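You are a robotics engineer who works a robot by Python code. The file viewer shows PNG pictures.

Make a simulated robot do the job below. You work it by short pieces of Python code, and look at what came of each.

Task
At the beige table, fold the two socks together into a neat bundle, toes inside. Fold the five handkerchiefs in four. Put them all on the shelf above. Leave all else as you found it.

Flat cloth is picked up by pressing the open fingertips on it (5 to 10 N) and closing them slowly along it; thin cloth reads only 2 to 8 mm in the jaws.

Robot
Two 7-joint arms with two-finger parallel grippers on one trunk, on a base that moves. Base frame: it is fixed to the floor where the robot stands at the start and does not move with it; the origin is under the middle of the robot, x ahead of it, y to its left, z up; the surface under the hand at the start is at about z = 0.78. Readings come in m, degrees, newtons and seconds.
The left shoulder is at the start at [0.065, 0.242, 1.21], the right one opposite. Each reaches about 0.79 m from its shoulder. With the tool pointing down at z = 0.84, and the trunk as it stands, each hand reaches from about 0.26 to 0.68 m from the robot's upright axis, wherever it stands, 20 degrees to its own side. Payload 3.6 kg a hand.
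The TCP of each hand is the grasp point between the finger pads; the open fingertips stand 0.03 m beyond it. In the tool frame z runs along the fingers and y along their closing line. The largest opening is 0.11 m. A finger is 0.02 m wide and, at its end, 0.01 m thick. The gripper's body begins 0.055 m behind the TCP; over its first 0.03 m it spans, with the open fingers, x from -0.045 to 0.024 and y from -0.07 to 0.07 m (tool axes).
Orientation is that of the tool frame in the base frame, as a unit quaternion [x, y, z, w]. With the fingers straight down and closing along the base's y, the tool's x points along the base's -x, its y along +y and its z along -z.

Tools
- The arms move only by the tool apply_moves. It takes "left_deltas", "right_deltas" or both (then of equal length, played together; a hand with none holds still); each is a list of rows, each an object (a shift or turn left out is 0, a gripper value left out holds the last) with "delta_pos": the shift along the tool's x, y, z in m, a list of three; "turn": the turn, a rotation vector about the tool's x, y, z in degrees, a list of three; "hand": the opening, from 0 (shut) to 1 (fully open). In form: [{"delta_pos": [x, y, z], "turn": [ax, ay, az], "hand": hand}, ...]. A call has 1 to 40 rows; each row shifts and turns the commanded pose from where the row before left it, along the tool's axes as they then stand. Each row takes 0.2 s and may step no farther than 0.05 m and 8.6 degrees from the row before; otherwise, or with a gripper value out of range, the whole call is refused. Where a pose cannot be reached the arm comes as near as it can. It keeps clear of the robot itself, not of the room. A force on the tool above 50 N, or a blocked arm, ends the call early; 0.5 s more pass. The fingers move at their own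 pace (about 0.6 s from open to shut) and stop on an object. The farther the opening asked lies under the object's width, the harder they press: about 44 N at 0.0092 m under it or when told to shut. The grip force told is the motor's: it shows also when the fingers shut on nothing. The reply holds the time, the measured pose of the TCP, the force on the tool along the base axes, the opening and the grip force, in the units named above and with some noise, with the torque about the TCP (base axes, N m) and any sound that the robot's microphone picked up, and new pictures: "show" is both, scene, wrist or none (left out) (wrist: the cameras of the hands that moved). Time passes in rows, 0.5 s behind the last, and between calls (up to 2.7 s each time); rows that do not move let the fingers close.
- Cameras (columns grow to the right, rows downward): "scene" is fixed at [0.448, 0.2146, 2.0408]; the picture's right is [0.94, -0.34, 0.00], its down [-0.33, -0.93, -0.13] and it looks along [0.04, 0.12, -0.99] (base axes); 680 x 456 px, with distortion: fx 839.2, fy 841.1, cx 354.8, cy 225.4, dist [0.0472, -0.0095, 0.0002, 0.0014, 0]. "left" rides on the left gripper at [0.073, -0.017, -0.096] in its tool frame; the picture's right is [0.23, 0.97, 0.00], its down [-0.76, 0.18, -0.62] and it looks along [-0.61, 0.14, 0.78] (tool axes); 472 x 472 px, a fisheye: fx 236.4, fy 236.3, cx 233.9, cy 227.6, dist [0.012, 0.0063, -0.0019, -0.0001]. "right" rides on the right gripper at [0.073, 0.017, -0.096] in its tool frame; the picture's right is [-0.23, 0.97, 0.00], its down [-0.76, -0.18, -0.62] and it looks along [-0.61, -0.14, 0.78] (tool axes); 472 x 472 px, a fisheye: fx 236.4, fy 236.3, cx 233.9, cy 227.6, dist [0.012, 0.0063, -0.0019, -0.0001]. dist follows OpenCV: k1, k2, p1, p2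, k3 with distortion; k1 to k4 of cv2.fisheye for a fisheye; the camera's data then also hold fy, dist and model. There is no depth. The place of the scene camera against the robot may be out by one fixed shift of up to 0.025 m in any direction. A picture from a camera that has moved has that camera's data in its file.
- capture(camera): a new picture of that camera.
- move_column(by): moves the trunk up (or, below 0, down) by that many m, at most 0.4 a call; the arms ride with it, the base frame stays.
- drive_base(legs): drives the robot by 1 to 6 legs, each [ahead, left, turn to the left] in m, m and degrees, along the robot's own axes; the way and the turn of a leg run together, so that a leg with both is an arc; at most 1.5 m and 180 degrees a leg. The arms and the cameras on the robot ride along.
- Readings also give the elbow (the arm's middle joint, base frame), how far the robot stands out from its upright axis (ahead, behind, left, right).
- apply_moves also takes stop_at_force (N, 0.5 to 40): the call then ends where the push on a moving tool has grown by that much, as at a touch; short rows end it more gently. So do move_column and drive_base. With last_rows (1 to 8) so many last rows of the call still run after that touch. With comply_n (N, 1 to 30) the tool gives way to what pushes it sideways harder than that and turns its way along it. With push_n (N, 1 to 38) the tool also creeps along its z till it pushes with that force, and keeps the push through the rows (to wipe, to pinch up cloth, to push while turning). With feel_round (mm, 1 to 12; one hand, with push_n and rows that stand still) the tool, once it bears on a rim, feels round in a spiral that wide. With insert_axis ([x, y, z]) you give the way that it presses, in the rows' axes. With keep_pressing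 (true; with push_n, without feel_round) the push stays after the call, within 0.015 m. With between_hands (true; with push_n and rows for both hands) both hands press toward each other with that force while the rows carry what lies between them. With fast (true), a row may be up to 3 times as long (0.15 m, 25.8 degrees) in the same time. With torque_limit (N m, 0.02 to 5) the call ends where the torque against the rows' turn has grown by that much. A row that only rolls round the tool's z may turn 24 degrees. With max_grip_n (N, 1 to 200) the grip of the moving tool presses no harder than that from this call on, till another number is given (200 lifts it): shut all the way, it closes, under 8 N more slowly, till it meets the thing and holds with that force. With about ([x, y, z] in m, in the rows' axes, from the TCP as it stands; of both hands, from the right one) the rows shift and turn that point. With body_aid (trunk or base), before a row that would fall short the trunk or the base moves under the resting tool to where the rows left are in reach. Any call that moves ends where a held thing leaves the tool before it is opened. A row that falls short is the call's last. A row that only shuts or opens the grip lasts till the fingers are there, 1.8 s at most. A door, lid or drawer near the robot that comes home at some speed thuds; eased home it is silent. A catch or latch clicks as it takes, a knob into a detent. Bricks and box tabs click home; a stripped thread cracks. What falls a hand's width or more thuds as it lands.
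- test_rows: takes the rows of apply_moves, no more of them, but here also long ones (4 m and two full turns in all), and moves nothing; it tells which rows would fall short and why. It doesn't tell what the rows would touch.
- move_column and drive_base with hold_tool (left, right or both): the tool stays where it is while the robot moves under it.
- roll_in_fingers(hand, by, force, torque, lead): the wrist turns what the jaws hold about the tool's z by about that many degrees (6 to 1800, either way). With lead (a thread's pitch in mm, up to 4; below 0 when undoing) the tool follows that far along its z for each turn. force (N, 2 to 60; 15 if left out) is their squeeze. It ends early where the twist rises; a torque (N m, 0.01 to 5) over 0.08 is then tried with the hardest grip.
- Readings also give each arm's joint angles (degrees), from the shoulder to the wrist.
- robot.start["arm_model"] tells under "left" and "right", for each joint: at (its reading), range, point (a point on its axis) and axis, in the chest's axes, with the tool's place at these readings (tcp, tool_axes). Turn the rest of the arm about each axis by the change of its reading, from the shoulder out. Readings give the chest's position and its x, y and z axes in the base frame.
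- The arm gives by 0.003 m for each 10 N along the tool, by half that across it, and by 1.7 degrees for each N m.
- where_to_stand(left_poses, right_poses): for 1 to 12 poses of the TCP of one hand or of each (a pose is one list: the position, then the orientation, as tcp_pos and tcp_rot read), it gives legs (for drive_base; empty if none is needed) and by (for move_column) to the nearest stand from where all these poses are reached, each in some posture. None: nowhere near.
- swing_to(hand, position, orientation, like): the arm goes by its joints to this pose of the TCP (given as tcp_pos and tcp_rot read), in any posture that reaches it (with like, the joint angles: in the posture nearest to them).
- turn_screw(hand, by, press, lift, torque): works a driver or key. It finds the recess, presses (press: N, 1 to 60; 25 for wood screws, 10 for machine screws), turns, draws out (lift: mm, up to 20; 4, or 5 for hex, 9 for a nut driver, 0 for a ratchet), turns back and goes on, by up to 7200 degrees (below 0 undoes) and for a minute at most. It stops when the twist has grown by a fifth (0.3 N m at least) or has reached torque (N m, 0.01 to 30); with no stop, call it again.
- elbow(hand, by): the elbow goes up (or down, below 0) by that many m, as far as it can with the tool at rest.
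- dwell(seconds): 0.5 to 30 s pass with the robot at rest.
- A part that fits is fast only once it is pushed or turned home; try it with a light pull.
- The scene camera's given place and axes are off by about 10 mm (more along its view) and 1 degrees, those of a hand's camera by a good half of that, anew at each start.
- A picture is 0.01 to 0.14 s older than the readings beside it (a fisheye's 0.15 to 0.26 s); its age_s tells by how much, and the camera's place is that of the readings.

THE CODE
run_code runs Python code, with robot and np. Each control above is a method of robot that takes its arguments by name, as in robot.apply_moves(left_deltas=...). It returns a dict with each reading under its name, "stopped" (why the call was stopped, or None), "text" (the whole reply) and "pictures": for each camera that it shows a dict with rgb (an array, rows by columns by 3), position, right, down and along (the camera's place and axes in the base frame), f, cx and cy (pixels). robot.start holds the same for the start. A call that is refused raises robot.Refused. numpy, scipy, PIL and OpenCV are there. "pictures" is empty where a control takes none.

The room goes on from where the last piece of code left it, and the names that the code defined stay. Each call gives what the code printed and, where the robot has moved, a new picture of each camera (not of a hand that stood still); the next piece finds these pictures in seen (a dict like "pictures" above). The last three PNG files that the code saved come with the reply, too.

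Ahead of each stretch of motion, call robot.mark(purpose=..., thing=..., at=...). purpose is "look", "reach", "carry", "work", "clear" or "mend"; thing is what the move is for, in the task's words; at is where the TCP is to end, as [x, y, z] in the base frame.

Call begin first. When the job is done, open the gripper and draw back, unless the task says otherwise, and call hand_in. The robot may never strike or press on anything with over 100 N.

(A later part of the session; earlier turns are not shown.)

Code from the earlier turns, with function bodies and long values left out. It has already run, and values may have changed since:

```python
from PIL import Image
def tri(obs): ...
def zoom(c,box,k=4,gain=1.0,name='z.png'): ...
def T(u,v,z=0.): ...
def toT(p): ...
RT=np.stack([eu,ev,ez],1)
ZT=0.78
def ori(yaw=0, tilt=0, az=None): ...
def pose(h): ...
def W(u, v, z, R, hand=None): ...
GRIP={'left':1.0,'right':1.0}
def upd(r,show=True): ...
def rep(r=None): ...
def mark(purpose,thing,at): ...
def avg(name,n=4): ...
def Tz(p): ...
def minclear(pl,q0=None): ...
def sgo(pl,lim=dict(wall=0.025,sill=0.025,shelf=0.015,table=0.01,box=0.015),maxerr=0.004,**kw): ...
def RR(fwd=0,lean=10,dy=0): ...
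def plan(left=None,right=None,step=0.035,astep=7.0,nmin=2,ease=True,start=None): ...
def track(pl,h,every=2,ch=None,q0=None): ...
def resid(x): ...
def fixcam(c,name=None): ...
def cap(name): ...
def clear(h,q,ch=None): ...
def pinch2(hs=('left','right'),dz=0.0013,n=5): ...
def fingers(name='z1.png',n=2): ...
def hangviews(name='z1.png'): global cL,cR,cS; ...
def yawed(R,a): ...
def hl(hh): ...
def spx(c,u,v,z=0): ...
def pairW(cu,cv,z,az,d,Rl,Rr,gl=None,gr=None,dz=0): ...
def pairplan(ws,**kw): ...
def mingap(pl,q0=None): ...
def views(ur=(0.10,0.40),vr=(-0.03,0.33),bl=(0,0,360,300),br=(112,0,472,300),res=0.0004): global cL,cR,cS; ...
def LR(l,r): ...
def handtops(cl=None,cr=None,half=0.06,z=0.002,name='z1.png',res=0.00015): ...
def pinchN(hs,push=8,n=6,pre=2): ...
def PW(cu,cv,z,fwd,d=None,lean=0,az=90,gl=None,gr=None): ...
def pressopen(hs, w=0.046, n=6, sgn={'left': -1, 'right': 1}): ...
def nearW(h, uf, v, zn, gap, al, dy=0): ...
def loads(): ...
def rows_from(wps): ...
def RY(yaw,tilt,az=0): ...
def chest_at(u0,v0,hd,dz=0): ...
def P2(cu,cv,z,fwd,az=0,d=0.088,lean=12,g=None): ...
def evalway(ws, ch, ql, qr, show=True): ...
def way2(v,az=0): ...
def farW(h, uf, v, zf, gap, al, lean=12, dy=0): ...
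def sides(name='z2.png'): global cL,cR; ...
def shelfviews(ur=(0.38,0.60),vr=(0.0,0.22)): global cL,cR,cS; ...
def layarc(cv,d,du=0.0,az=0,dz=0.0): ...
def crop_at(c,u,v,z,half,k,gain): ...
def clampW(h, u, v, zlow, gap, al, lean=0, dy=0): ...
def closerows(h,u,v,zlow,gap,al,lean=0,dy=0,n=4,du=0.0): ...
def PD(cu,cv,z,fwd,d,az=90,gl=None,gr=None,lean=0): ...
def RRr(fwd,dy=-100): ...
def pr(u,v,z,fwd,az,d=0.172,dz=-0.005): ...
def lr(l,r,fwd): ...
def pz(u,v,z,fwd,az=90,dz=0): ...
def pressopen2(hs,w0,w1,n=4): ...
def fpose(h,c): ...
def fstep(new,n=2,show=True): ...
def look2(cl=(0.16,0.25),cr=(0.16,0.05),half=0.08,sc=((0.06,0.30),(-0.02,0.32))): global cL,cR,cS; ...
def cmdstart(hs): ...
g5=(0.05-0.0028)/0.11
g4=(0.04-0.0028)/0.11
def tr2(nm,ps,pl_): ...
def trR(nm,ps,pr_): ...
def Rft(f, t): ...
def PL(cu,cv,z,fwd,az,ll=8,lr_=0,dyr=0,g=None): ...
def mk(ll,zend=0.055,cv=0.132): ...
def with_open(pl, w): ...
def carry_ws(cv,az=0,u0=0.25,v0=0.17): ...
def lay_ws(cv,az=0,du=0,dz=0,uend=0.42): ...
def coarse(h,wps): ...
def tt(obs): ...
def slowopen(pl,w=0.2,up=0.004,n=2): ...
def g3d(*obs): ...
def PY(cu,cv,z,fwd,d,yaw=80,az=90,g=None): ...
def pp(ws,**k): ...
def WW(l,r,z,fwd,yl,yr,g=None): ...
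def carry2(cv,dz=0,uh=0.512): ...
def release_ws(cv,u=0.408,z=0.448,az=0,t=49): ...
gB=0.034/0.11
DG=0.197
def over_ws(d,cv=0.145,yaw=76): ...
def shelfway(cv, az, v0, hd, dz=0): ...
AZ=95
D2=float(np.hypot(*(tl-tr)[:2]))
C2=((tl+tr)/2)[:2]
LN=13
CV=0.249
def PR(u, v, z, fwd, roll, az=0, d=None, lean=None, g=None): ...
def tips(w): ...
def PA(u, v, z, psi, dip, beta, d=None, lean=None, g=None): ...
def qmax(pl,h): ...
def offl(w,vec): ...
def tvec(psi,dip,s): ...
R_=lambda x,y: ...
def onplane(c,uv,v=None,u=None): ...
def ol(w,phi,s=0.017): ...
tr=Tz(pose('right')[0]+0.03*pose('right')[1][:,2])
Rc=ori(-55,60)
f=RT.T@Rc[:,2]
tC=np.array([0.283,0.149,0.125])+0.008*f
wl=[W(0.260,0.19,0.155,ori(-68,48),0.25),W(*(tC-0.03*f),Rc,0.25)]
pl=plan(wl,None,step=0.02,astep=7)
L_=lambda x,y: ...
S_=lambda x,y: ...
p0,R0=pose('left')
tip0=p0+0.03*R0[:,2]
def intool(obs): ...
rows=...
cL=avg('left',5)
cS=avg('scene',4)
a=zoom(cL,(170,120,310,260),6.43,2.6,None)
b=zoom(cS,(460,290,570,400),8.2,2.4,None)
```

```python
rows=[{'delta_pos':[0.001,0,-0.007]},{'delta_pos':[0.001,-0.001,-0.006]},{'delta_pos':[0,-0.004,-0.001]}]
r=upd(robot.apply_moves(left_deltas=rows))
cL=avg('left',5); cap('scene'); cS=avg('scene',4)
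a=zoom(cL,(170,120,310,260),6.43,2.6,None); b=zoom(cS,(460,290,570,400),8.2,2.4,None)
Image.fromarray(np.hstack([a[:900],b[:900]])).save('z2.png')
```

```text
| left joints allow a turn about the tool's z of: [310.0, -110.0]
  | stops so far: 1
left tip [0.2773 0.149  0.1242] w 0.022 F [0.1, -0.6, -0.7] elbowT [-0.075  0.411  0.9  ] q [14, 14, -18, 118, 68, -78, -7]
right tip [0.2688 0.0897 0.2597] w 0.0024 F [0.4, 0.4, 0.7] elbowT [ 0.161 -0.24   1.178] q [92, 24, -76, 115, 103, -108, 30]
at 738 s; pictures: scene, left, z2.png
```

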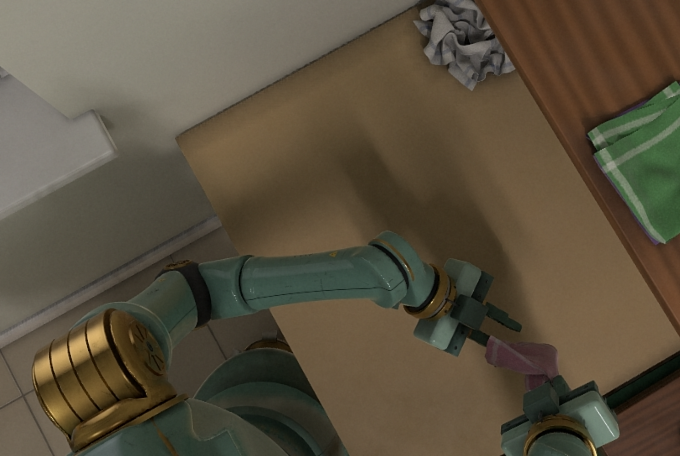

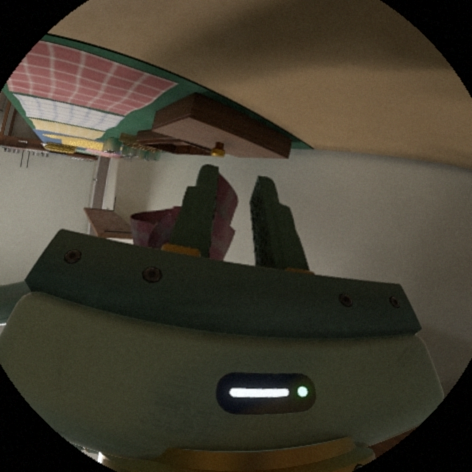

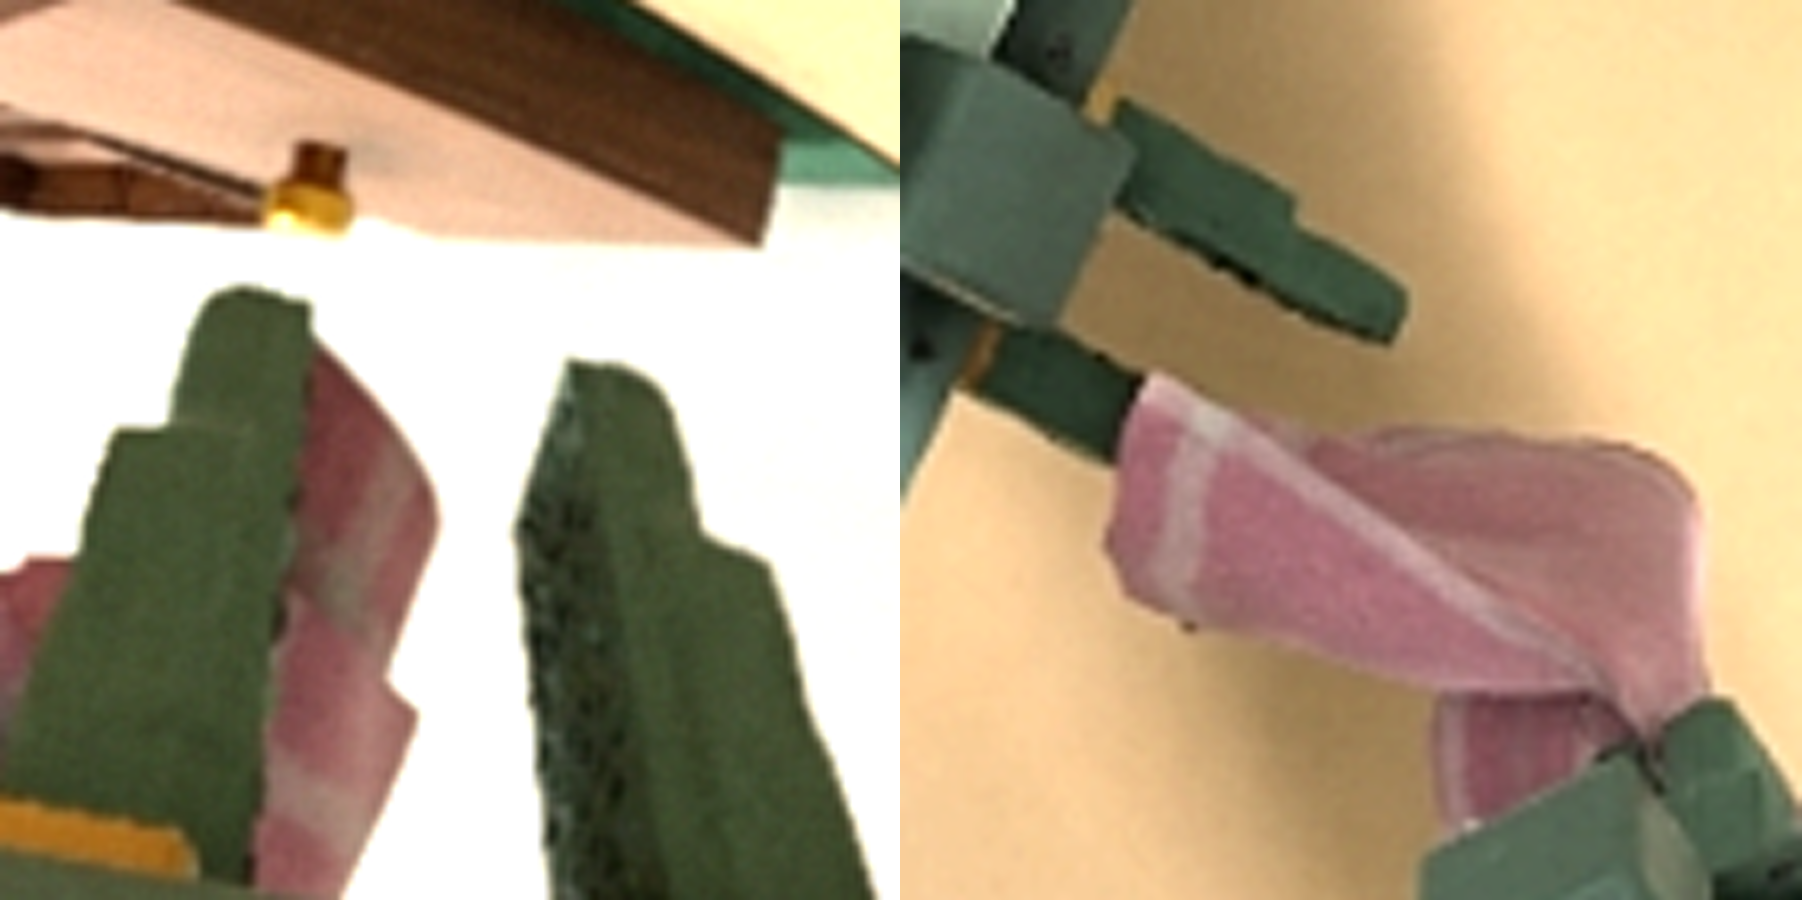

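```python
Rc=ori(-55,80); f=RT.T@Rc[:,2]; tC=np.array([0.282,0.150,0.121])+0.008*f
wl=[W(0.266,0.166,0.122,ori(-55,67),0.24),W(*(tC-0.036*f-np.array([0,0,0.004])),Rc,0.26)]
pl=plan(wl,None,step=0.015,astep=6); w,e=minclear(pl); print(w,e,qmax(pl,'left')); track(pl,'left',len(pl['left']['rows']))
print(robot.test_rows(left_deltas=pl['left']['rows'])['text'][:200])
r=sgo(pl)
cL=avg('left',5); cap('scene'); cS=avg('scene',4)
a=zoom(cL,(170,130,310,270),6.43,2.4,None); b=zoom(cS,(460,290,570,400),8.2,2.4,None)
Image.fromarray(np.hstack([a[:900],b[:900]])).save('z2.png')
```

```text
{'wall': (0.158, 'upper', 'left'), 'sill': (0.102, 'upper', 'left'), 'shelf': (0.194, 'body', 'left'), 'box': (0.181, 'finger', 'left'), 'table': (0.042, 'cam', 'left')} 2.4918905689988407e-05 [14, 16, 18, 119, 89, 78, 44]
0 [ 14.  14. -18. 118.  68. -78.  -7.] [-0.075  0.411  0.9  ] 0.111 0.169 0.0
6 [  2.  15. -10. 113.  89. -54. -44.] [-0.136  0.417  0.895] 0.107 0.163 0.0
every row is in reach
  | left joints allow a turn about the tool's z of: [120.0, -210.0]
  | stops so far: 1
left tip [0.2666 0.1732 0.122 ] w 0.0281 F [0.0, -0.5, -0.9] elbowT [-0.137  0.419  0.896] q [2, 15, -10, 113, 88, -54, -44]
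right tip [0.2689 0.0898 0.2597] w 0.0024 F [0.5, 0.1, 0.8] elbowT [ 0.161 -0.24   1.178] q [92, 24, -76, 115, 103, -108, 30]
at 740 s; pictures: scene, left, z2.png
```

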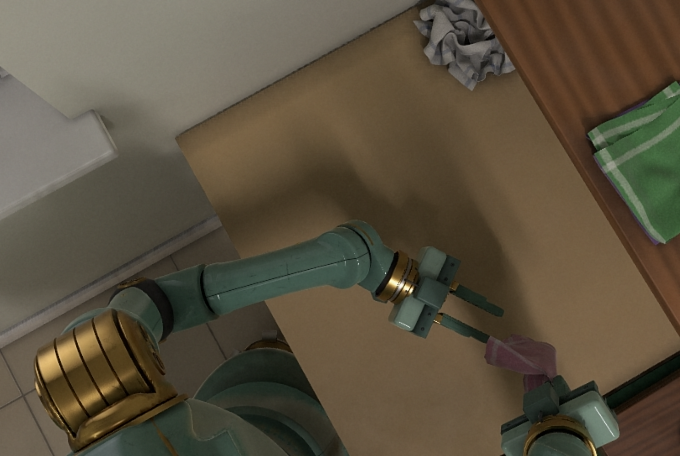

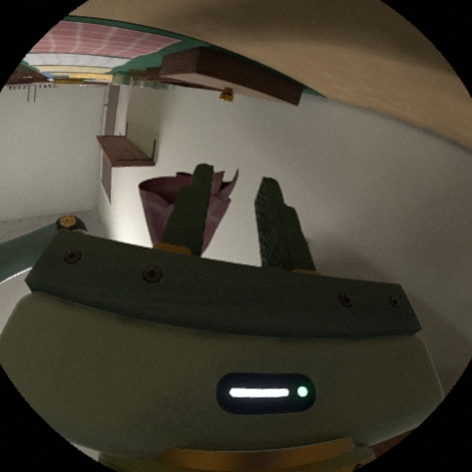

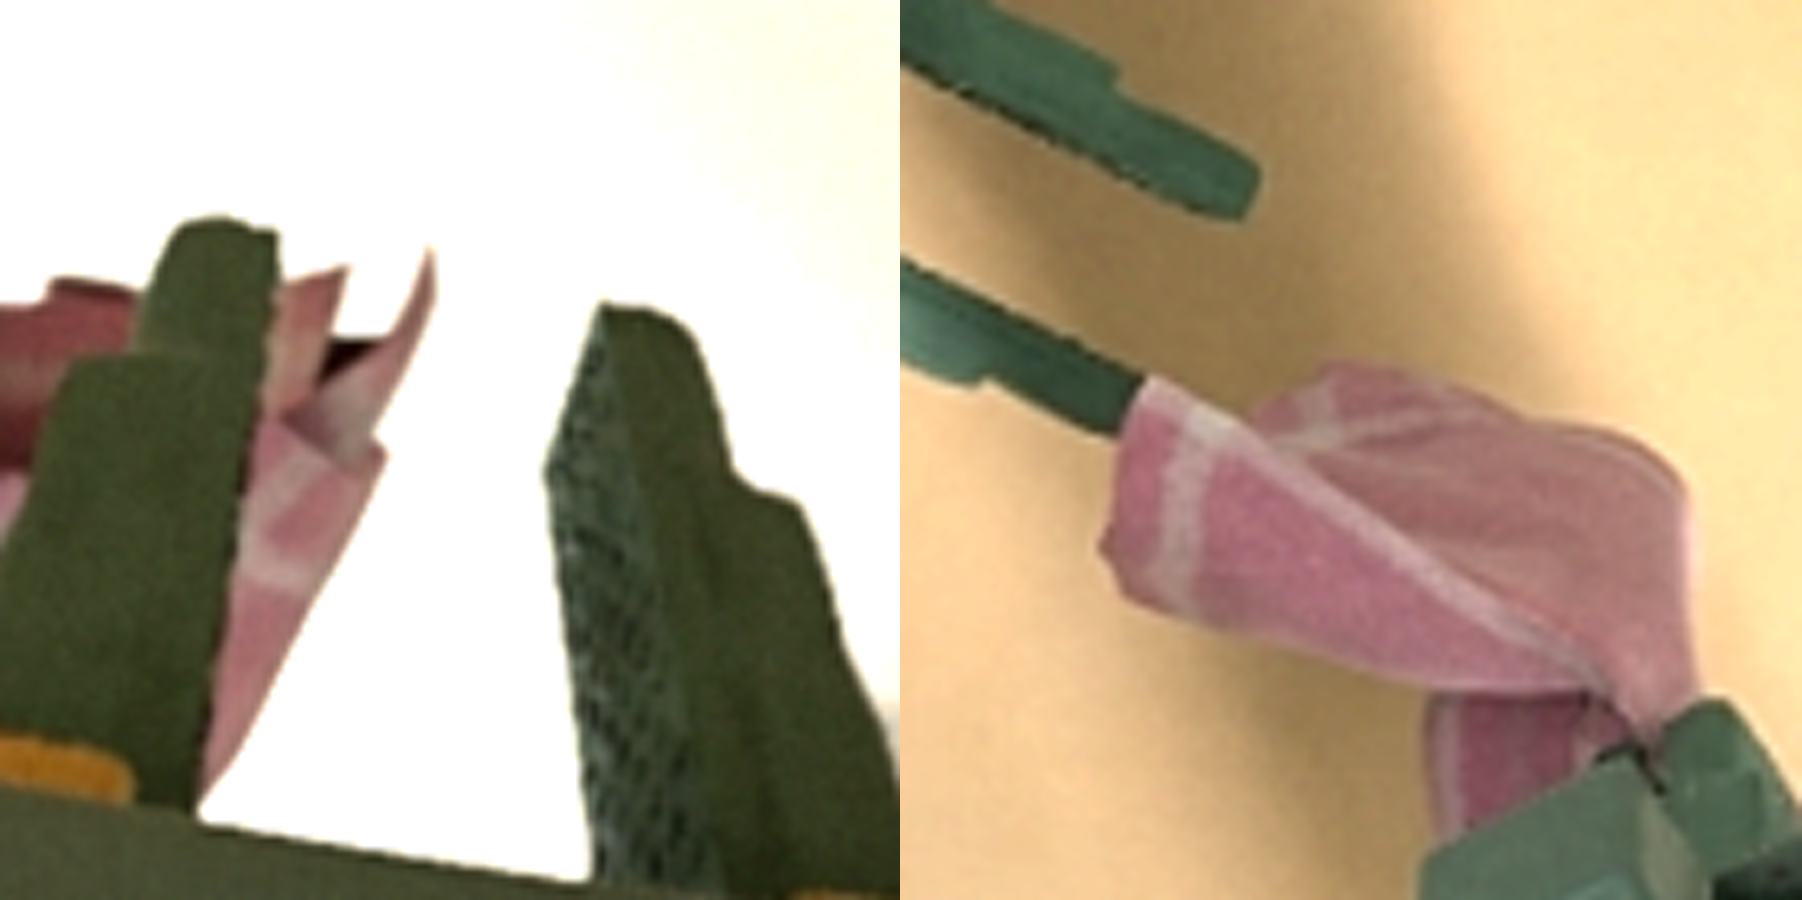

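```python
L_=lambda x,y:(cL,(170+(x+.5)/6.43-.5,130+(y+.5)/6.43-.5)); S_=lambda x,y:(cS,(460+(x-900+0.5)/8.2-0.5,290+(y+0.5)/8.2-0.5))
p0,R0=pose('left'); tip0=p0+0.03*R0[:,2]
print(Tz(cL['position']).round(3))
print('inner tip',intool([L_(431,248),S_(1338,363)]))
for v in (0.15,0.13,0.11,0.09):
    q=onplane(*L_(346,268),v=v); print(q,np.linalg.norm(q-tr).round(3),(R0.T@(T(q[0],q[1],q[2]+ZT)-tip0)).round(4))
```

```text
[0.174 0.278 0.079]
inner tip (array([-0.0006, -0.0006,  0.0276]), array([0.282, 0.151, 0.118]), array([0.0019, 0.0019]))
[0.274 0.15  0.121] 0.151 [-0.0031 -0.0073  0.023 ]
[0.289 0.13  0.128] 0.139 [-0.0143 -0.0065  0.0464]
[0.305 0.11  0.134] 0.133 [-0.0246 -0.0049  0.0706]
[0.32  0.09  0.141] 0.129 [-0.0359 -0.0042  0.094 ]
at 740 s; pictures: none, as the robot has not moved
```

```python
rows=[{'delta_pos':[0,0,0.008]},{'delta_pos':[-0.001,0,0.012]},{'delta_pos':[-0.001,0,0.009]},{'delta_pos':[-0.001,0,0.004],'hand':0.2},{'hand':0.1},{'hand':0.0}]
r=upd(robot.apply_moves(left_deltas=rows)); GRIP['left']=0
cL=avg('left',5); cap('scene'); cS=avg('scene',4)
a=zoom(cL,(170,130,310,270),6.43,2.4,None); b=zoom(cS,(460,290,570,400),8.2,2.4,None)
Image.fromarray(np.hstack([a[:900],b[:900]])).save('z2.png')
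```

```text
| left joints allow a turn about the tool's z of: [130.0, -210.0]
  | stops so far: 1
left tip [0.2857 0.1456 0.1188] w 0.0015 F [-0.2, -1.0, -1.2] elbowT [-0.115  0.399  0.892] q [6, 12, -13, 109, 84, -53, -44]
right tip [0.2688 0.0897 0.2597] w 0.0024 F [0.2, 0.2, 0.8] elbowT [ 0.161 -0.24   1.178] q [92, 24, -76, 115, 103, -108, 30]
at 742 s; pictures: scene, left, z2.png
```

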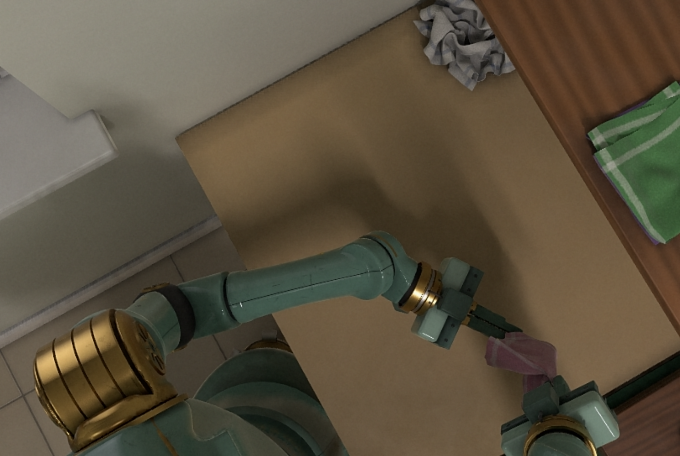

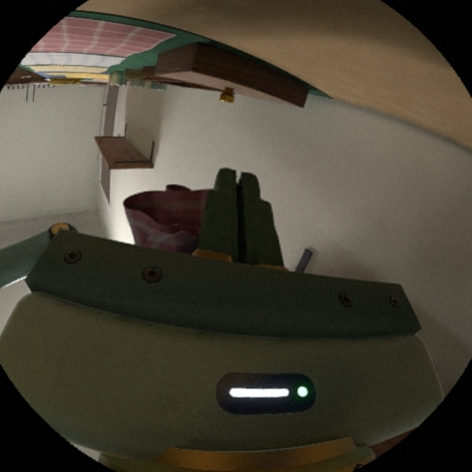

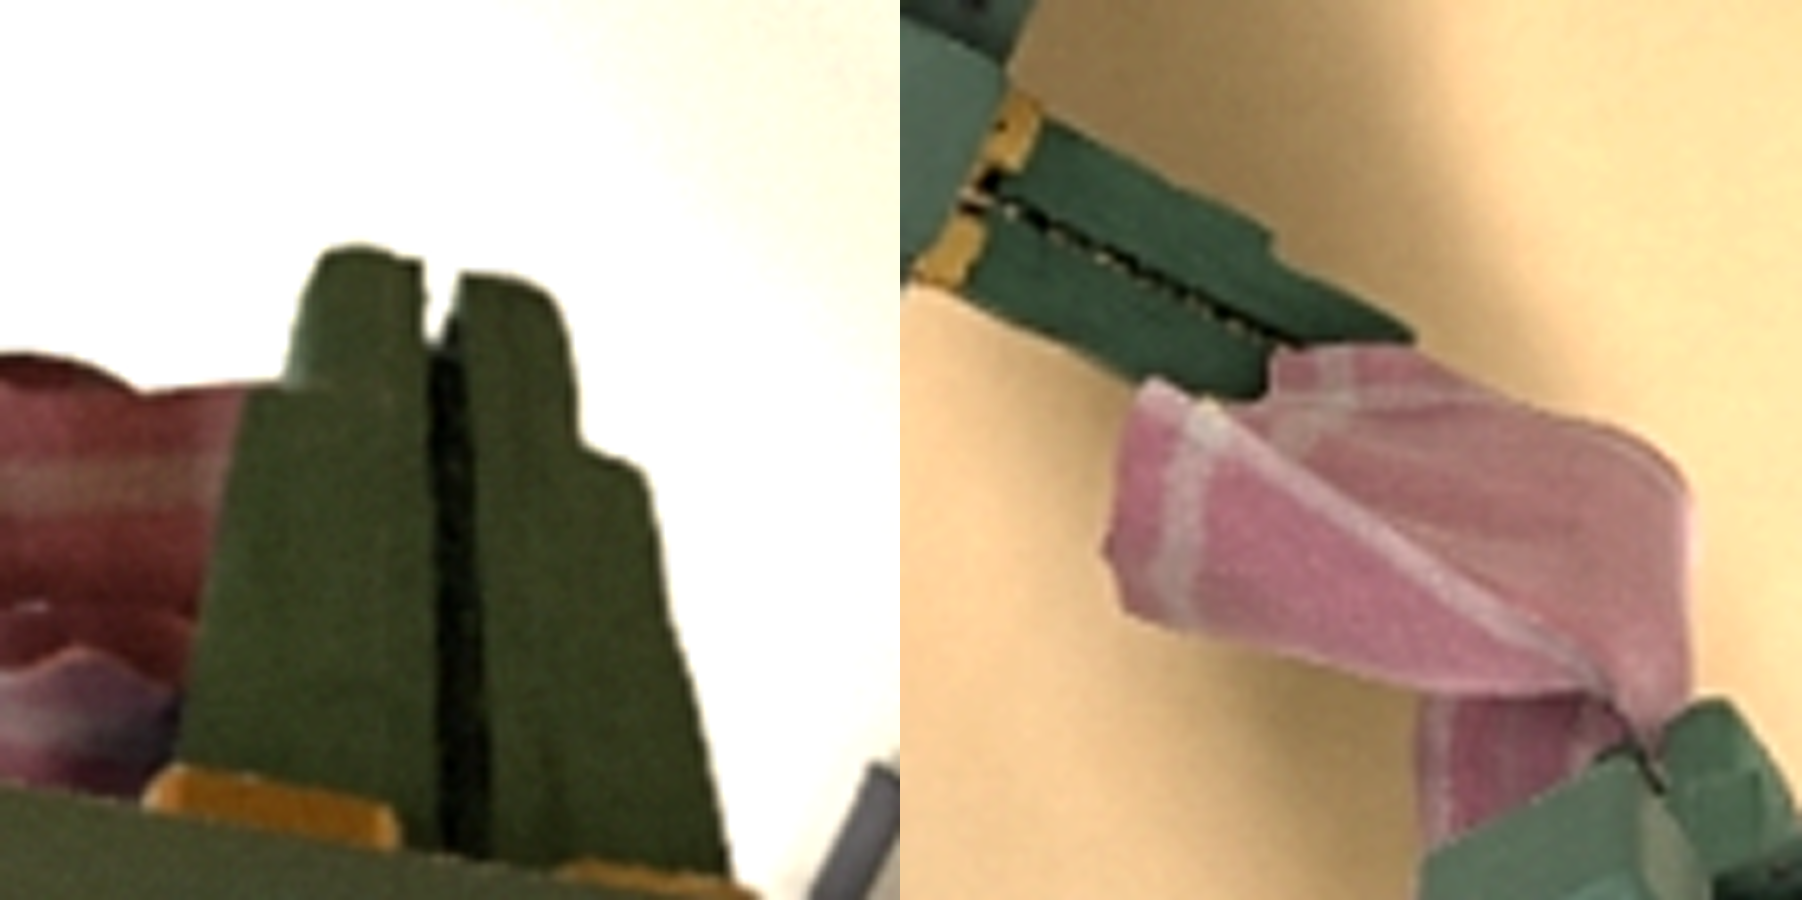

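```python
wl=[W(0.283,0.155,0.145,ori(-55,66)),W(0.28,0.165,0.20,ori(-57,45)),W(0.278,0.165,0.255,ori(-60,28))]
wr_=[W(0.27,0.075,0.262,RR(22,13)),W(0.27,0.055,0.262,RR(22,13)),W(0.27,0.04,0.26,RR(22,13))]
pl=plan(wl,wr_,step=0.025,astep=7); w,e=minclear(pl); print(len(pl['left']['rows']),w,e,qmax(pl,'left'),mingap(pl)); track(pl,'left',2)
tl=np.array([toT(p+0.03*R[:,2]) for p,R in zip(pl['left']['p'],pl['left']['R'])]); tr_=np.array([toT(p+0.03*R[:,2]) for p,R in zip(pl['right']['p'],pl['right']['R'])]); print(np.linalg.norm(tl-tr_,axis=1).round(3))
```

```text
9 {'wall': (0.12, 'upper', 'left'), 'sill': (0.068, 'upper', 'left'), 'shelf': (0.04, 'body', 'left'), 'box': (0.177, 'finger', 'left'), 'table': (0.039, 'cam', 'left')} 0.00013194385074852502 [64, 25, 42, 123, 110, 126, 51] (0.07, 'body', 'body')
0 [  7.  12. -13. 109.  85. -53. -44.] [-0.114  0.4    0.892] 0.122 0.18 0.0
2 [ 10.  15. -15. 115.  74. -62. -23.] [-0.096  0.416  0.898] 0.107 0.164 0.0001
4 [ 22.  20. -20. 122.  73. -85.   6.] [-0.038  0.439  0.918] 0.078 0.141 0.0001
6 [  40.   24.  -28.  122.   86. -108.   30.] [0.04  0.456 0.967] 0.075 0.124 0.0001
8 [  59.   25.  -39.  116.  106. -124.   48.] [0.105 0.46  1.038] 0.107 0.12 0.0
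[0.153 0.151 0.147 0.141 0.135 0.13  0.126 0.123 0.124 0.125]
at 742 s; pictures: none, as the robot has not moved
```

```python
mark('mend','pink handkerchief',wl[-1][0])
r=sgo(pl)
cL=avg('left',4); cR=avg('right',4); cap('scene'); cS=avg('scene',3)
a=zoom(cL,(120,70,350,300),3.9,2.4,None); b=zoom(cS,(450,290,610,450),5.6,2.4,None)
Image.fromarray(np.hstack([a[:896],b[:896]])).save('z2.png')
```

```text
| left joints allow a turn about the tool's z of: [240.0, -130.0]
  | right joints allow a turn about the tool's z of: [150.0, -220.0]
  | stops so far: 1
left tip [0.2773 0.166  0.2547] w 0.0015 F [-0.2, -0.5, -0.4] elbowT [0.116 0.462 1.057] q [64, 26, -42, 115, 110, -126, 52]
right tip [0.2704 0.0401 0.2606] w 0.0024 F [-0.1, 0.3, 0.6] elbowT [ 0.14  -0.287  1.172] q [90, 33, -74, 120, 104, -107, 25]
at 745 s; pictures: scene, right, left, z2.png
```

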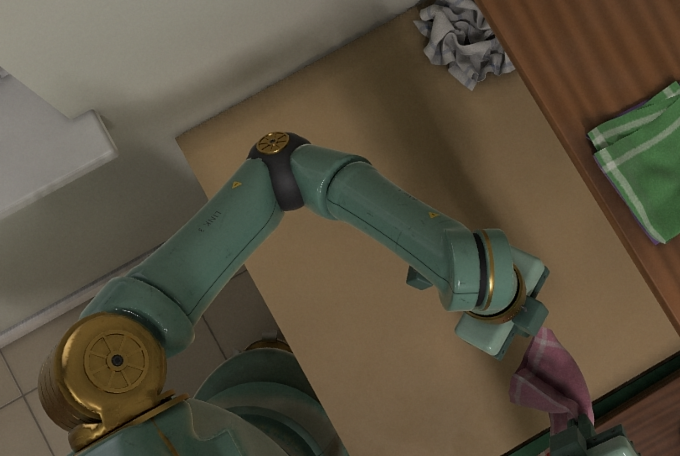

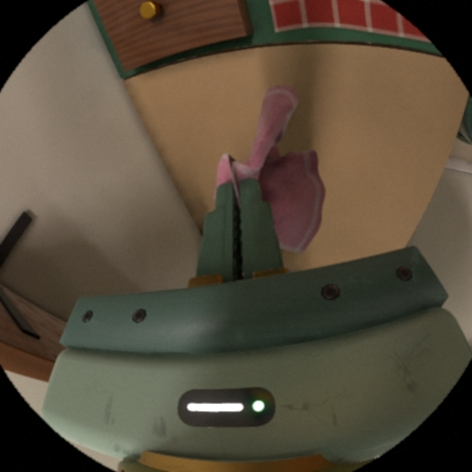

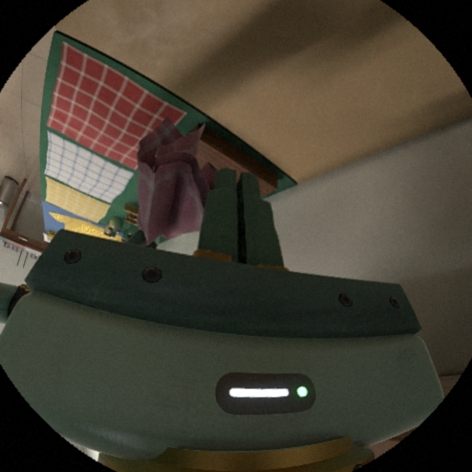

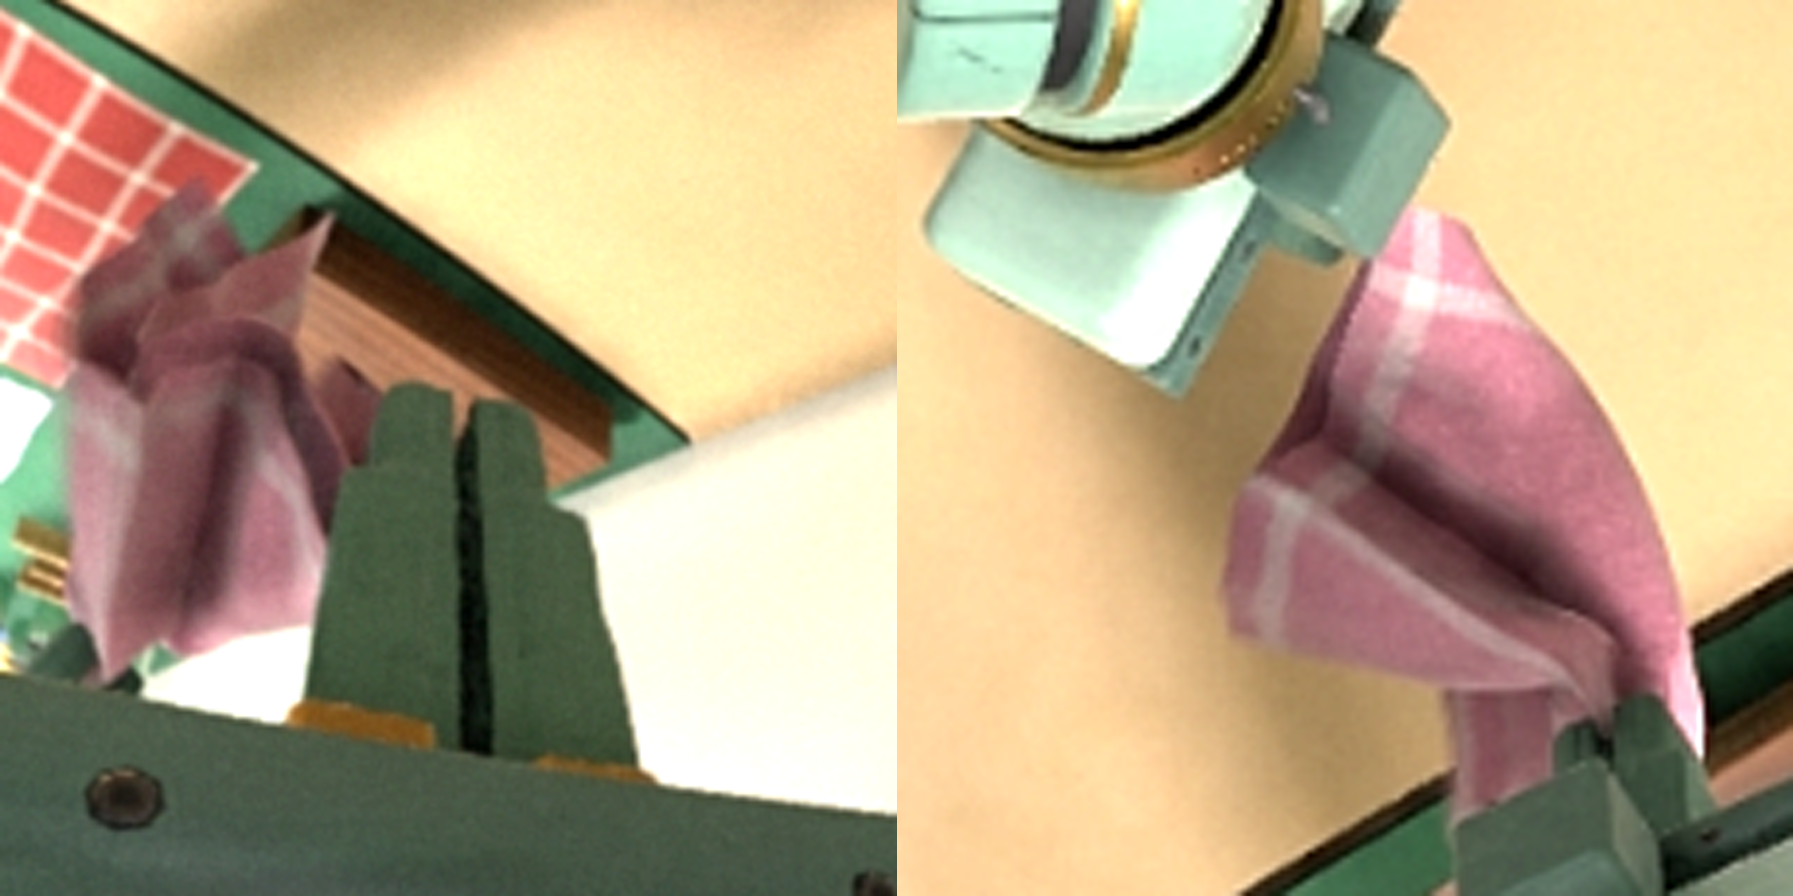

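```python
import time
rep()
print(gB,g4,g5,D2,LN,DG,CV,AZ,C2)
```

```text
left tip [0.2773 0.166  0.2547] w 0.0015 F [-0.2, -0.5, -0.4] elbowT [0.116 0.462 1.057] q [64, 26, -42, 115, 110, -126, 52]
right tip [0.2704 0.0401 0.2606] w 0.0024 F [-0.1, 0.3, 0.6] elbowT [ 0.14  -0.287  1.172] q [90, 33, -74, 120, 104, -107, 25]
0.30909090909090914 0.3381818181818182 0.42909090909090913 0.08288284962718002 13 0.197 0.249 95 [0.18863443 0.13229172]
at 745 s; pictures: none, as the robot has not moved
```

```python
from PIL import Image
for c in ['scene','left','right']:
    p=robot.capture(camera=c)['pictures'][c]
    im=Image.fromarray(p['rgb'].astype('uint8'))
    im=im.resize((im.width*2,im.height*2),Image.LANCZOS); im.save(f'now_{c}.png')
```

```text
at 745 s; pictures: now_scene.png, now_left.png, now_right.png
```

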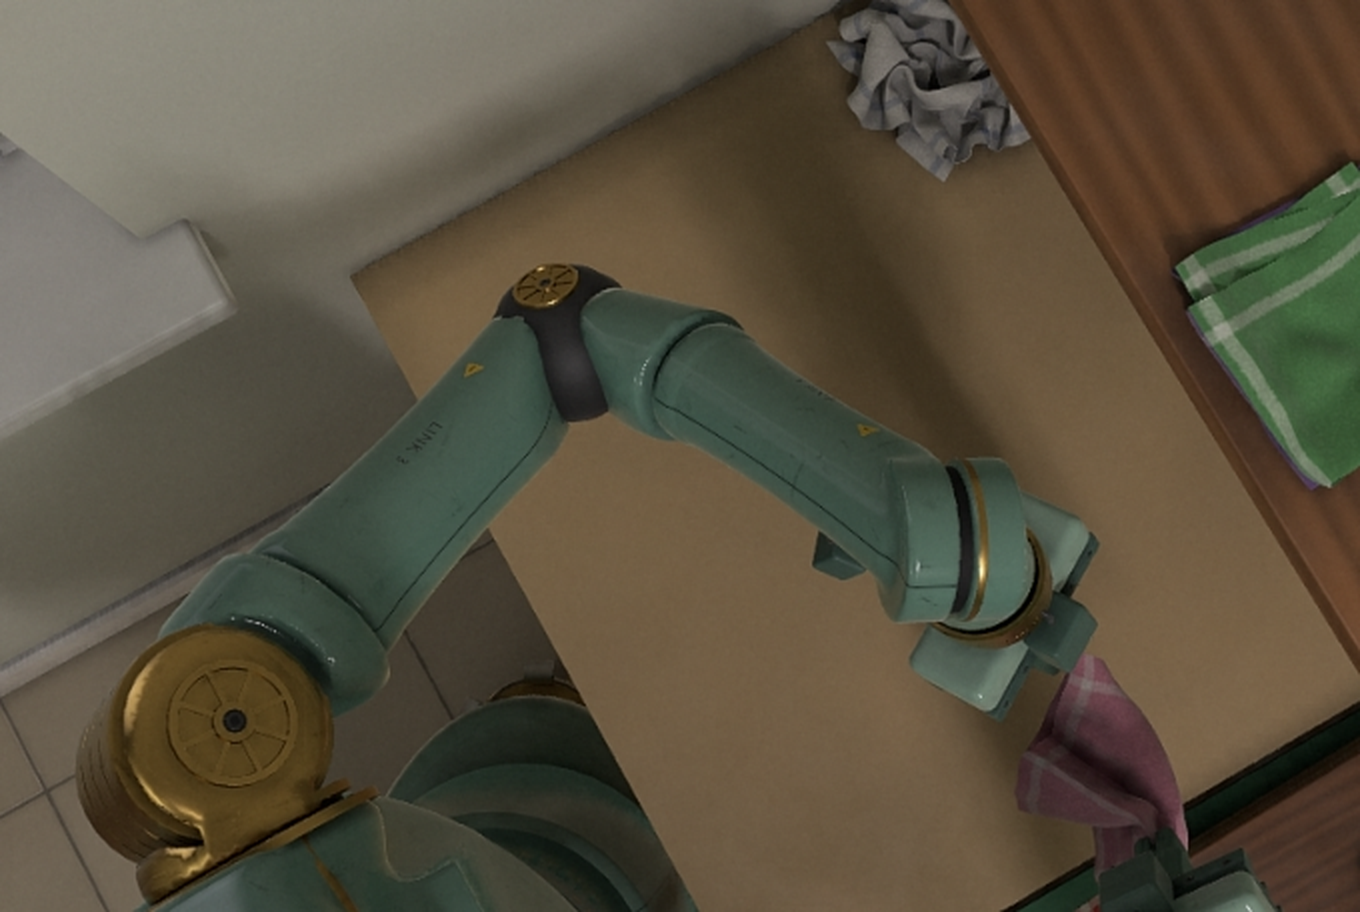

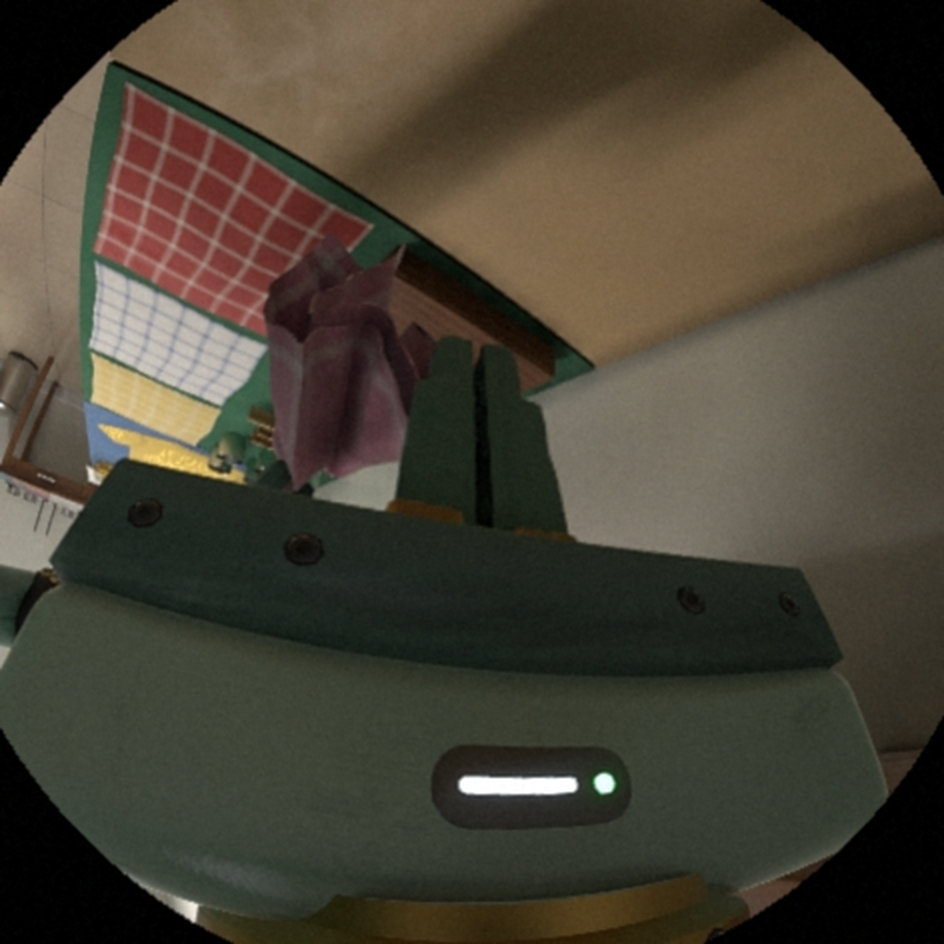

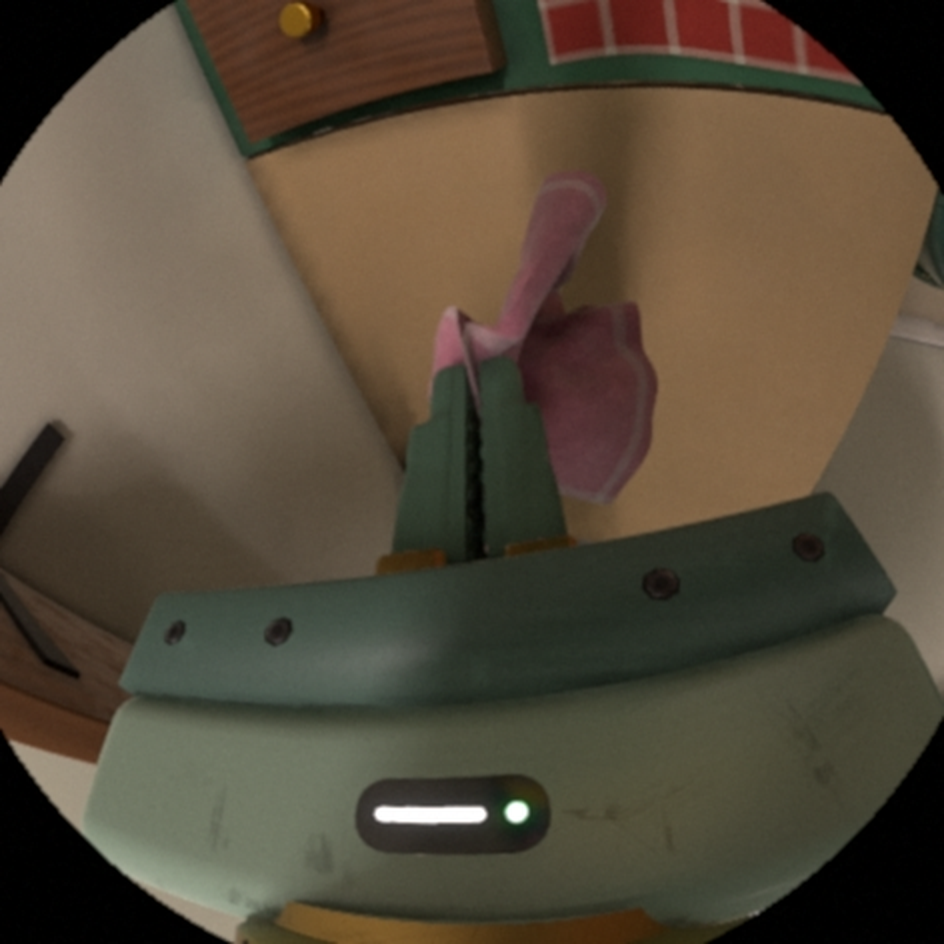

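```python
print(robot.start['arm_model']['left'].keys() if isinstance(robot.start['arm_model']['left'],dict) else type(robot.start['arm_model']['left']))
am=robot.start['arm_model']['left']
try:
    print([j['range'] for j in am['joints']])
except Exception as e: print(e, am)
for tl in (25,15,5):
    pl=plan(left=[W(0.262,0.178,0.29,ori(-60,(28+tl)/2)),W(0.235,0.20,0.345,ori(-60,tl))],
        right=[W(0.268,0.030,0.275,RR(22,13)),W(0.25,-0.01,0.27,RR(22,25))])
    print(tl,minclear(pl),mingap(pl)); track(pl,'left',every=6)
```

```text
dict_keys(['at', 'range', 'point', 'axis', 'slides', 'tcp', 'tool_axes'])
'joints' {'at': [37.72, 76.6, -31.64, 117.15, 118.15, -116.31, 72.45], 'range': [[-66.0, 170.0], [-23.0, 147.0], [-147.0, 147.0], [2.0, 144.0], [-164.0, 164.0], [-164.0, 164.0], [-172.0, 172.0]], 'point': [[0.0194, 0.1734, 0.0002], [0.0194, 0.2415, 0.0003], [0.0327, 0.3325, -0.0169], [0.0924, 0.5414, -0.0534], [0.184, 0.5142, -0.0393], [0.3431, 0.406, -0.0024], [0.3503, 0.4061, -0.0569]], 'axis': [[0.0, -1.0, -0.0002], [0.7907, -0.0001, 0.6122], [-0.1419, -0.9728, 0.1831], [0.0922, -0.1972, -0.976], [-0.8122, 0.5522, -0.1883], [-0.8837, -0.2618, 0.3879], [-0.1301, -0.0021, 0.9915]], 'slides': [False, False, False, False, False, False, False], 'tcp': [0.3678, 0.4064, -0.1908], 'tool_axes': [[-0.9915, 0.0004, -0.1301], [0.0001, 1.0, 0.0022], [0.1301, 0.0021, -0.9915]]}
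25 ({'wall': (0.077, 'upper', 'left'), 'sill': (0.115, 'upper', 'left'), 'shelf': (0.041, 'body', 'left'), 'box': (0.221, 'finger', 'right'), 'table': (0.204, 'upper', 'left')}, np.float64(7.219278265415274e-05)) (0.071, 'body', 'body')
0 [  64.   26.  -42.  115.  110. -126.   52.] [0.116 0.461 1.056] 0.115 0.119 0.0
15 ({'wall': (0.091, 'upper', 'left'), 'sill': (0.115, 'upper', 'left'), 'shelf': (0.04, 'body', 'left'), 'box': (0.221, 'finger', 'right'), 'table': (0.204, 'upper', 'left')}, np.float64(7.219278265415274e-05)) (0.071, 'body', 'body')
0 [  64.   26.  -42.  115.  110. -126.   52.] [0.116 0.461 1.056] 0.115 0.119 0.0
5 ({'wall': (0.11, 'upper', 'left'), 'sill': (0.115, 'upper', 'left'), 'shelf': (0.035, 'body', 'left'), 'box': (0.221, 'finger', 'right'), 'table': (0.204, 'upper', 'left')}, np.float64(0.00011300856663239727)) (0.07, 'body', 'body')
0 [  64.   26.  -42.  115.  110. -126.   52.] [0.116 0.461 1.056] 0.115 0.119 0.0
6 [ 101.   29.  -66.  106.  151. -139.   72.] [0.149 0.47  1.226] 0.188 0.11 0.0
at 745 s; pictures: none, as the robot has not moved
```

```python
pl=plan(left=[W(0.262,0.178,0.29,ori(-60,20)),W(0.225,0.20,0.345,ori(-60,10))],
        right=[W(0.268,0.034,0.275,RR(22,15)),W(0.24,-0.005,0.265,RR(22,25))],step=0.025)
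sub={'right':pl['right']}; slowopen(sub,w=0.31,up=0.002,n=2)
pl['left']['rows']=[{'delta_pos':[0,0,0],'turn':[0,0,0]}]*2+pl['left']['rows']
mark('mend','pink handkerchief',pl['left']['p'][-1])
r=sgo(pl)
def three(k=2):
    global cS,cL,cR
    cap('scene'); cS=avg('scene',2); cL=avg('left',2); cR=avg('right',2)
    zoom(cS,(340,150,680,456),3,1.6,'zs.png'); zoom(cL,(0,0,472,330),2.4,1.7,'zl.png'); zoom(cR,(0,0,472,330),2.4,1.5,'zr.png')
three()
```

```text
| left joints allow a turn about the tool's z of: [260.0, -160.0]
  | right joints allow a turn about the tool's z of: [160.0, -190.0]
  | stops so far: 1
left tip [0.2253 0.2002 0.3447] w 0.0015 F [0.2, 0.0, 0.1] elbowT [0.142 0.485 1.211] q [97, 32, -62, 111, 147, -135, 72]
right tip [ 0.2402 -0.0054  0.2668] w 0.0344 F [-0.3, 0.2, 0.5] elbowT [ 0.08  -0.36   1.141] q [79, 49, -62, 130, 104, -94, 10]
at 748 s; pictures: scene, right, left, zs.png, zl.png, zr.png
```

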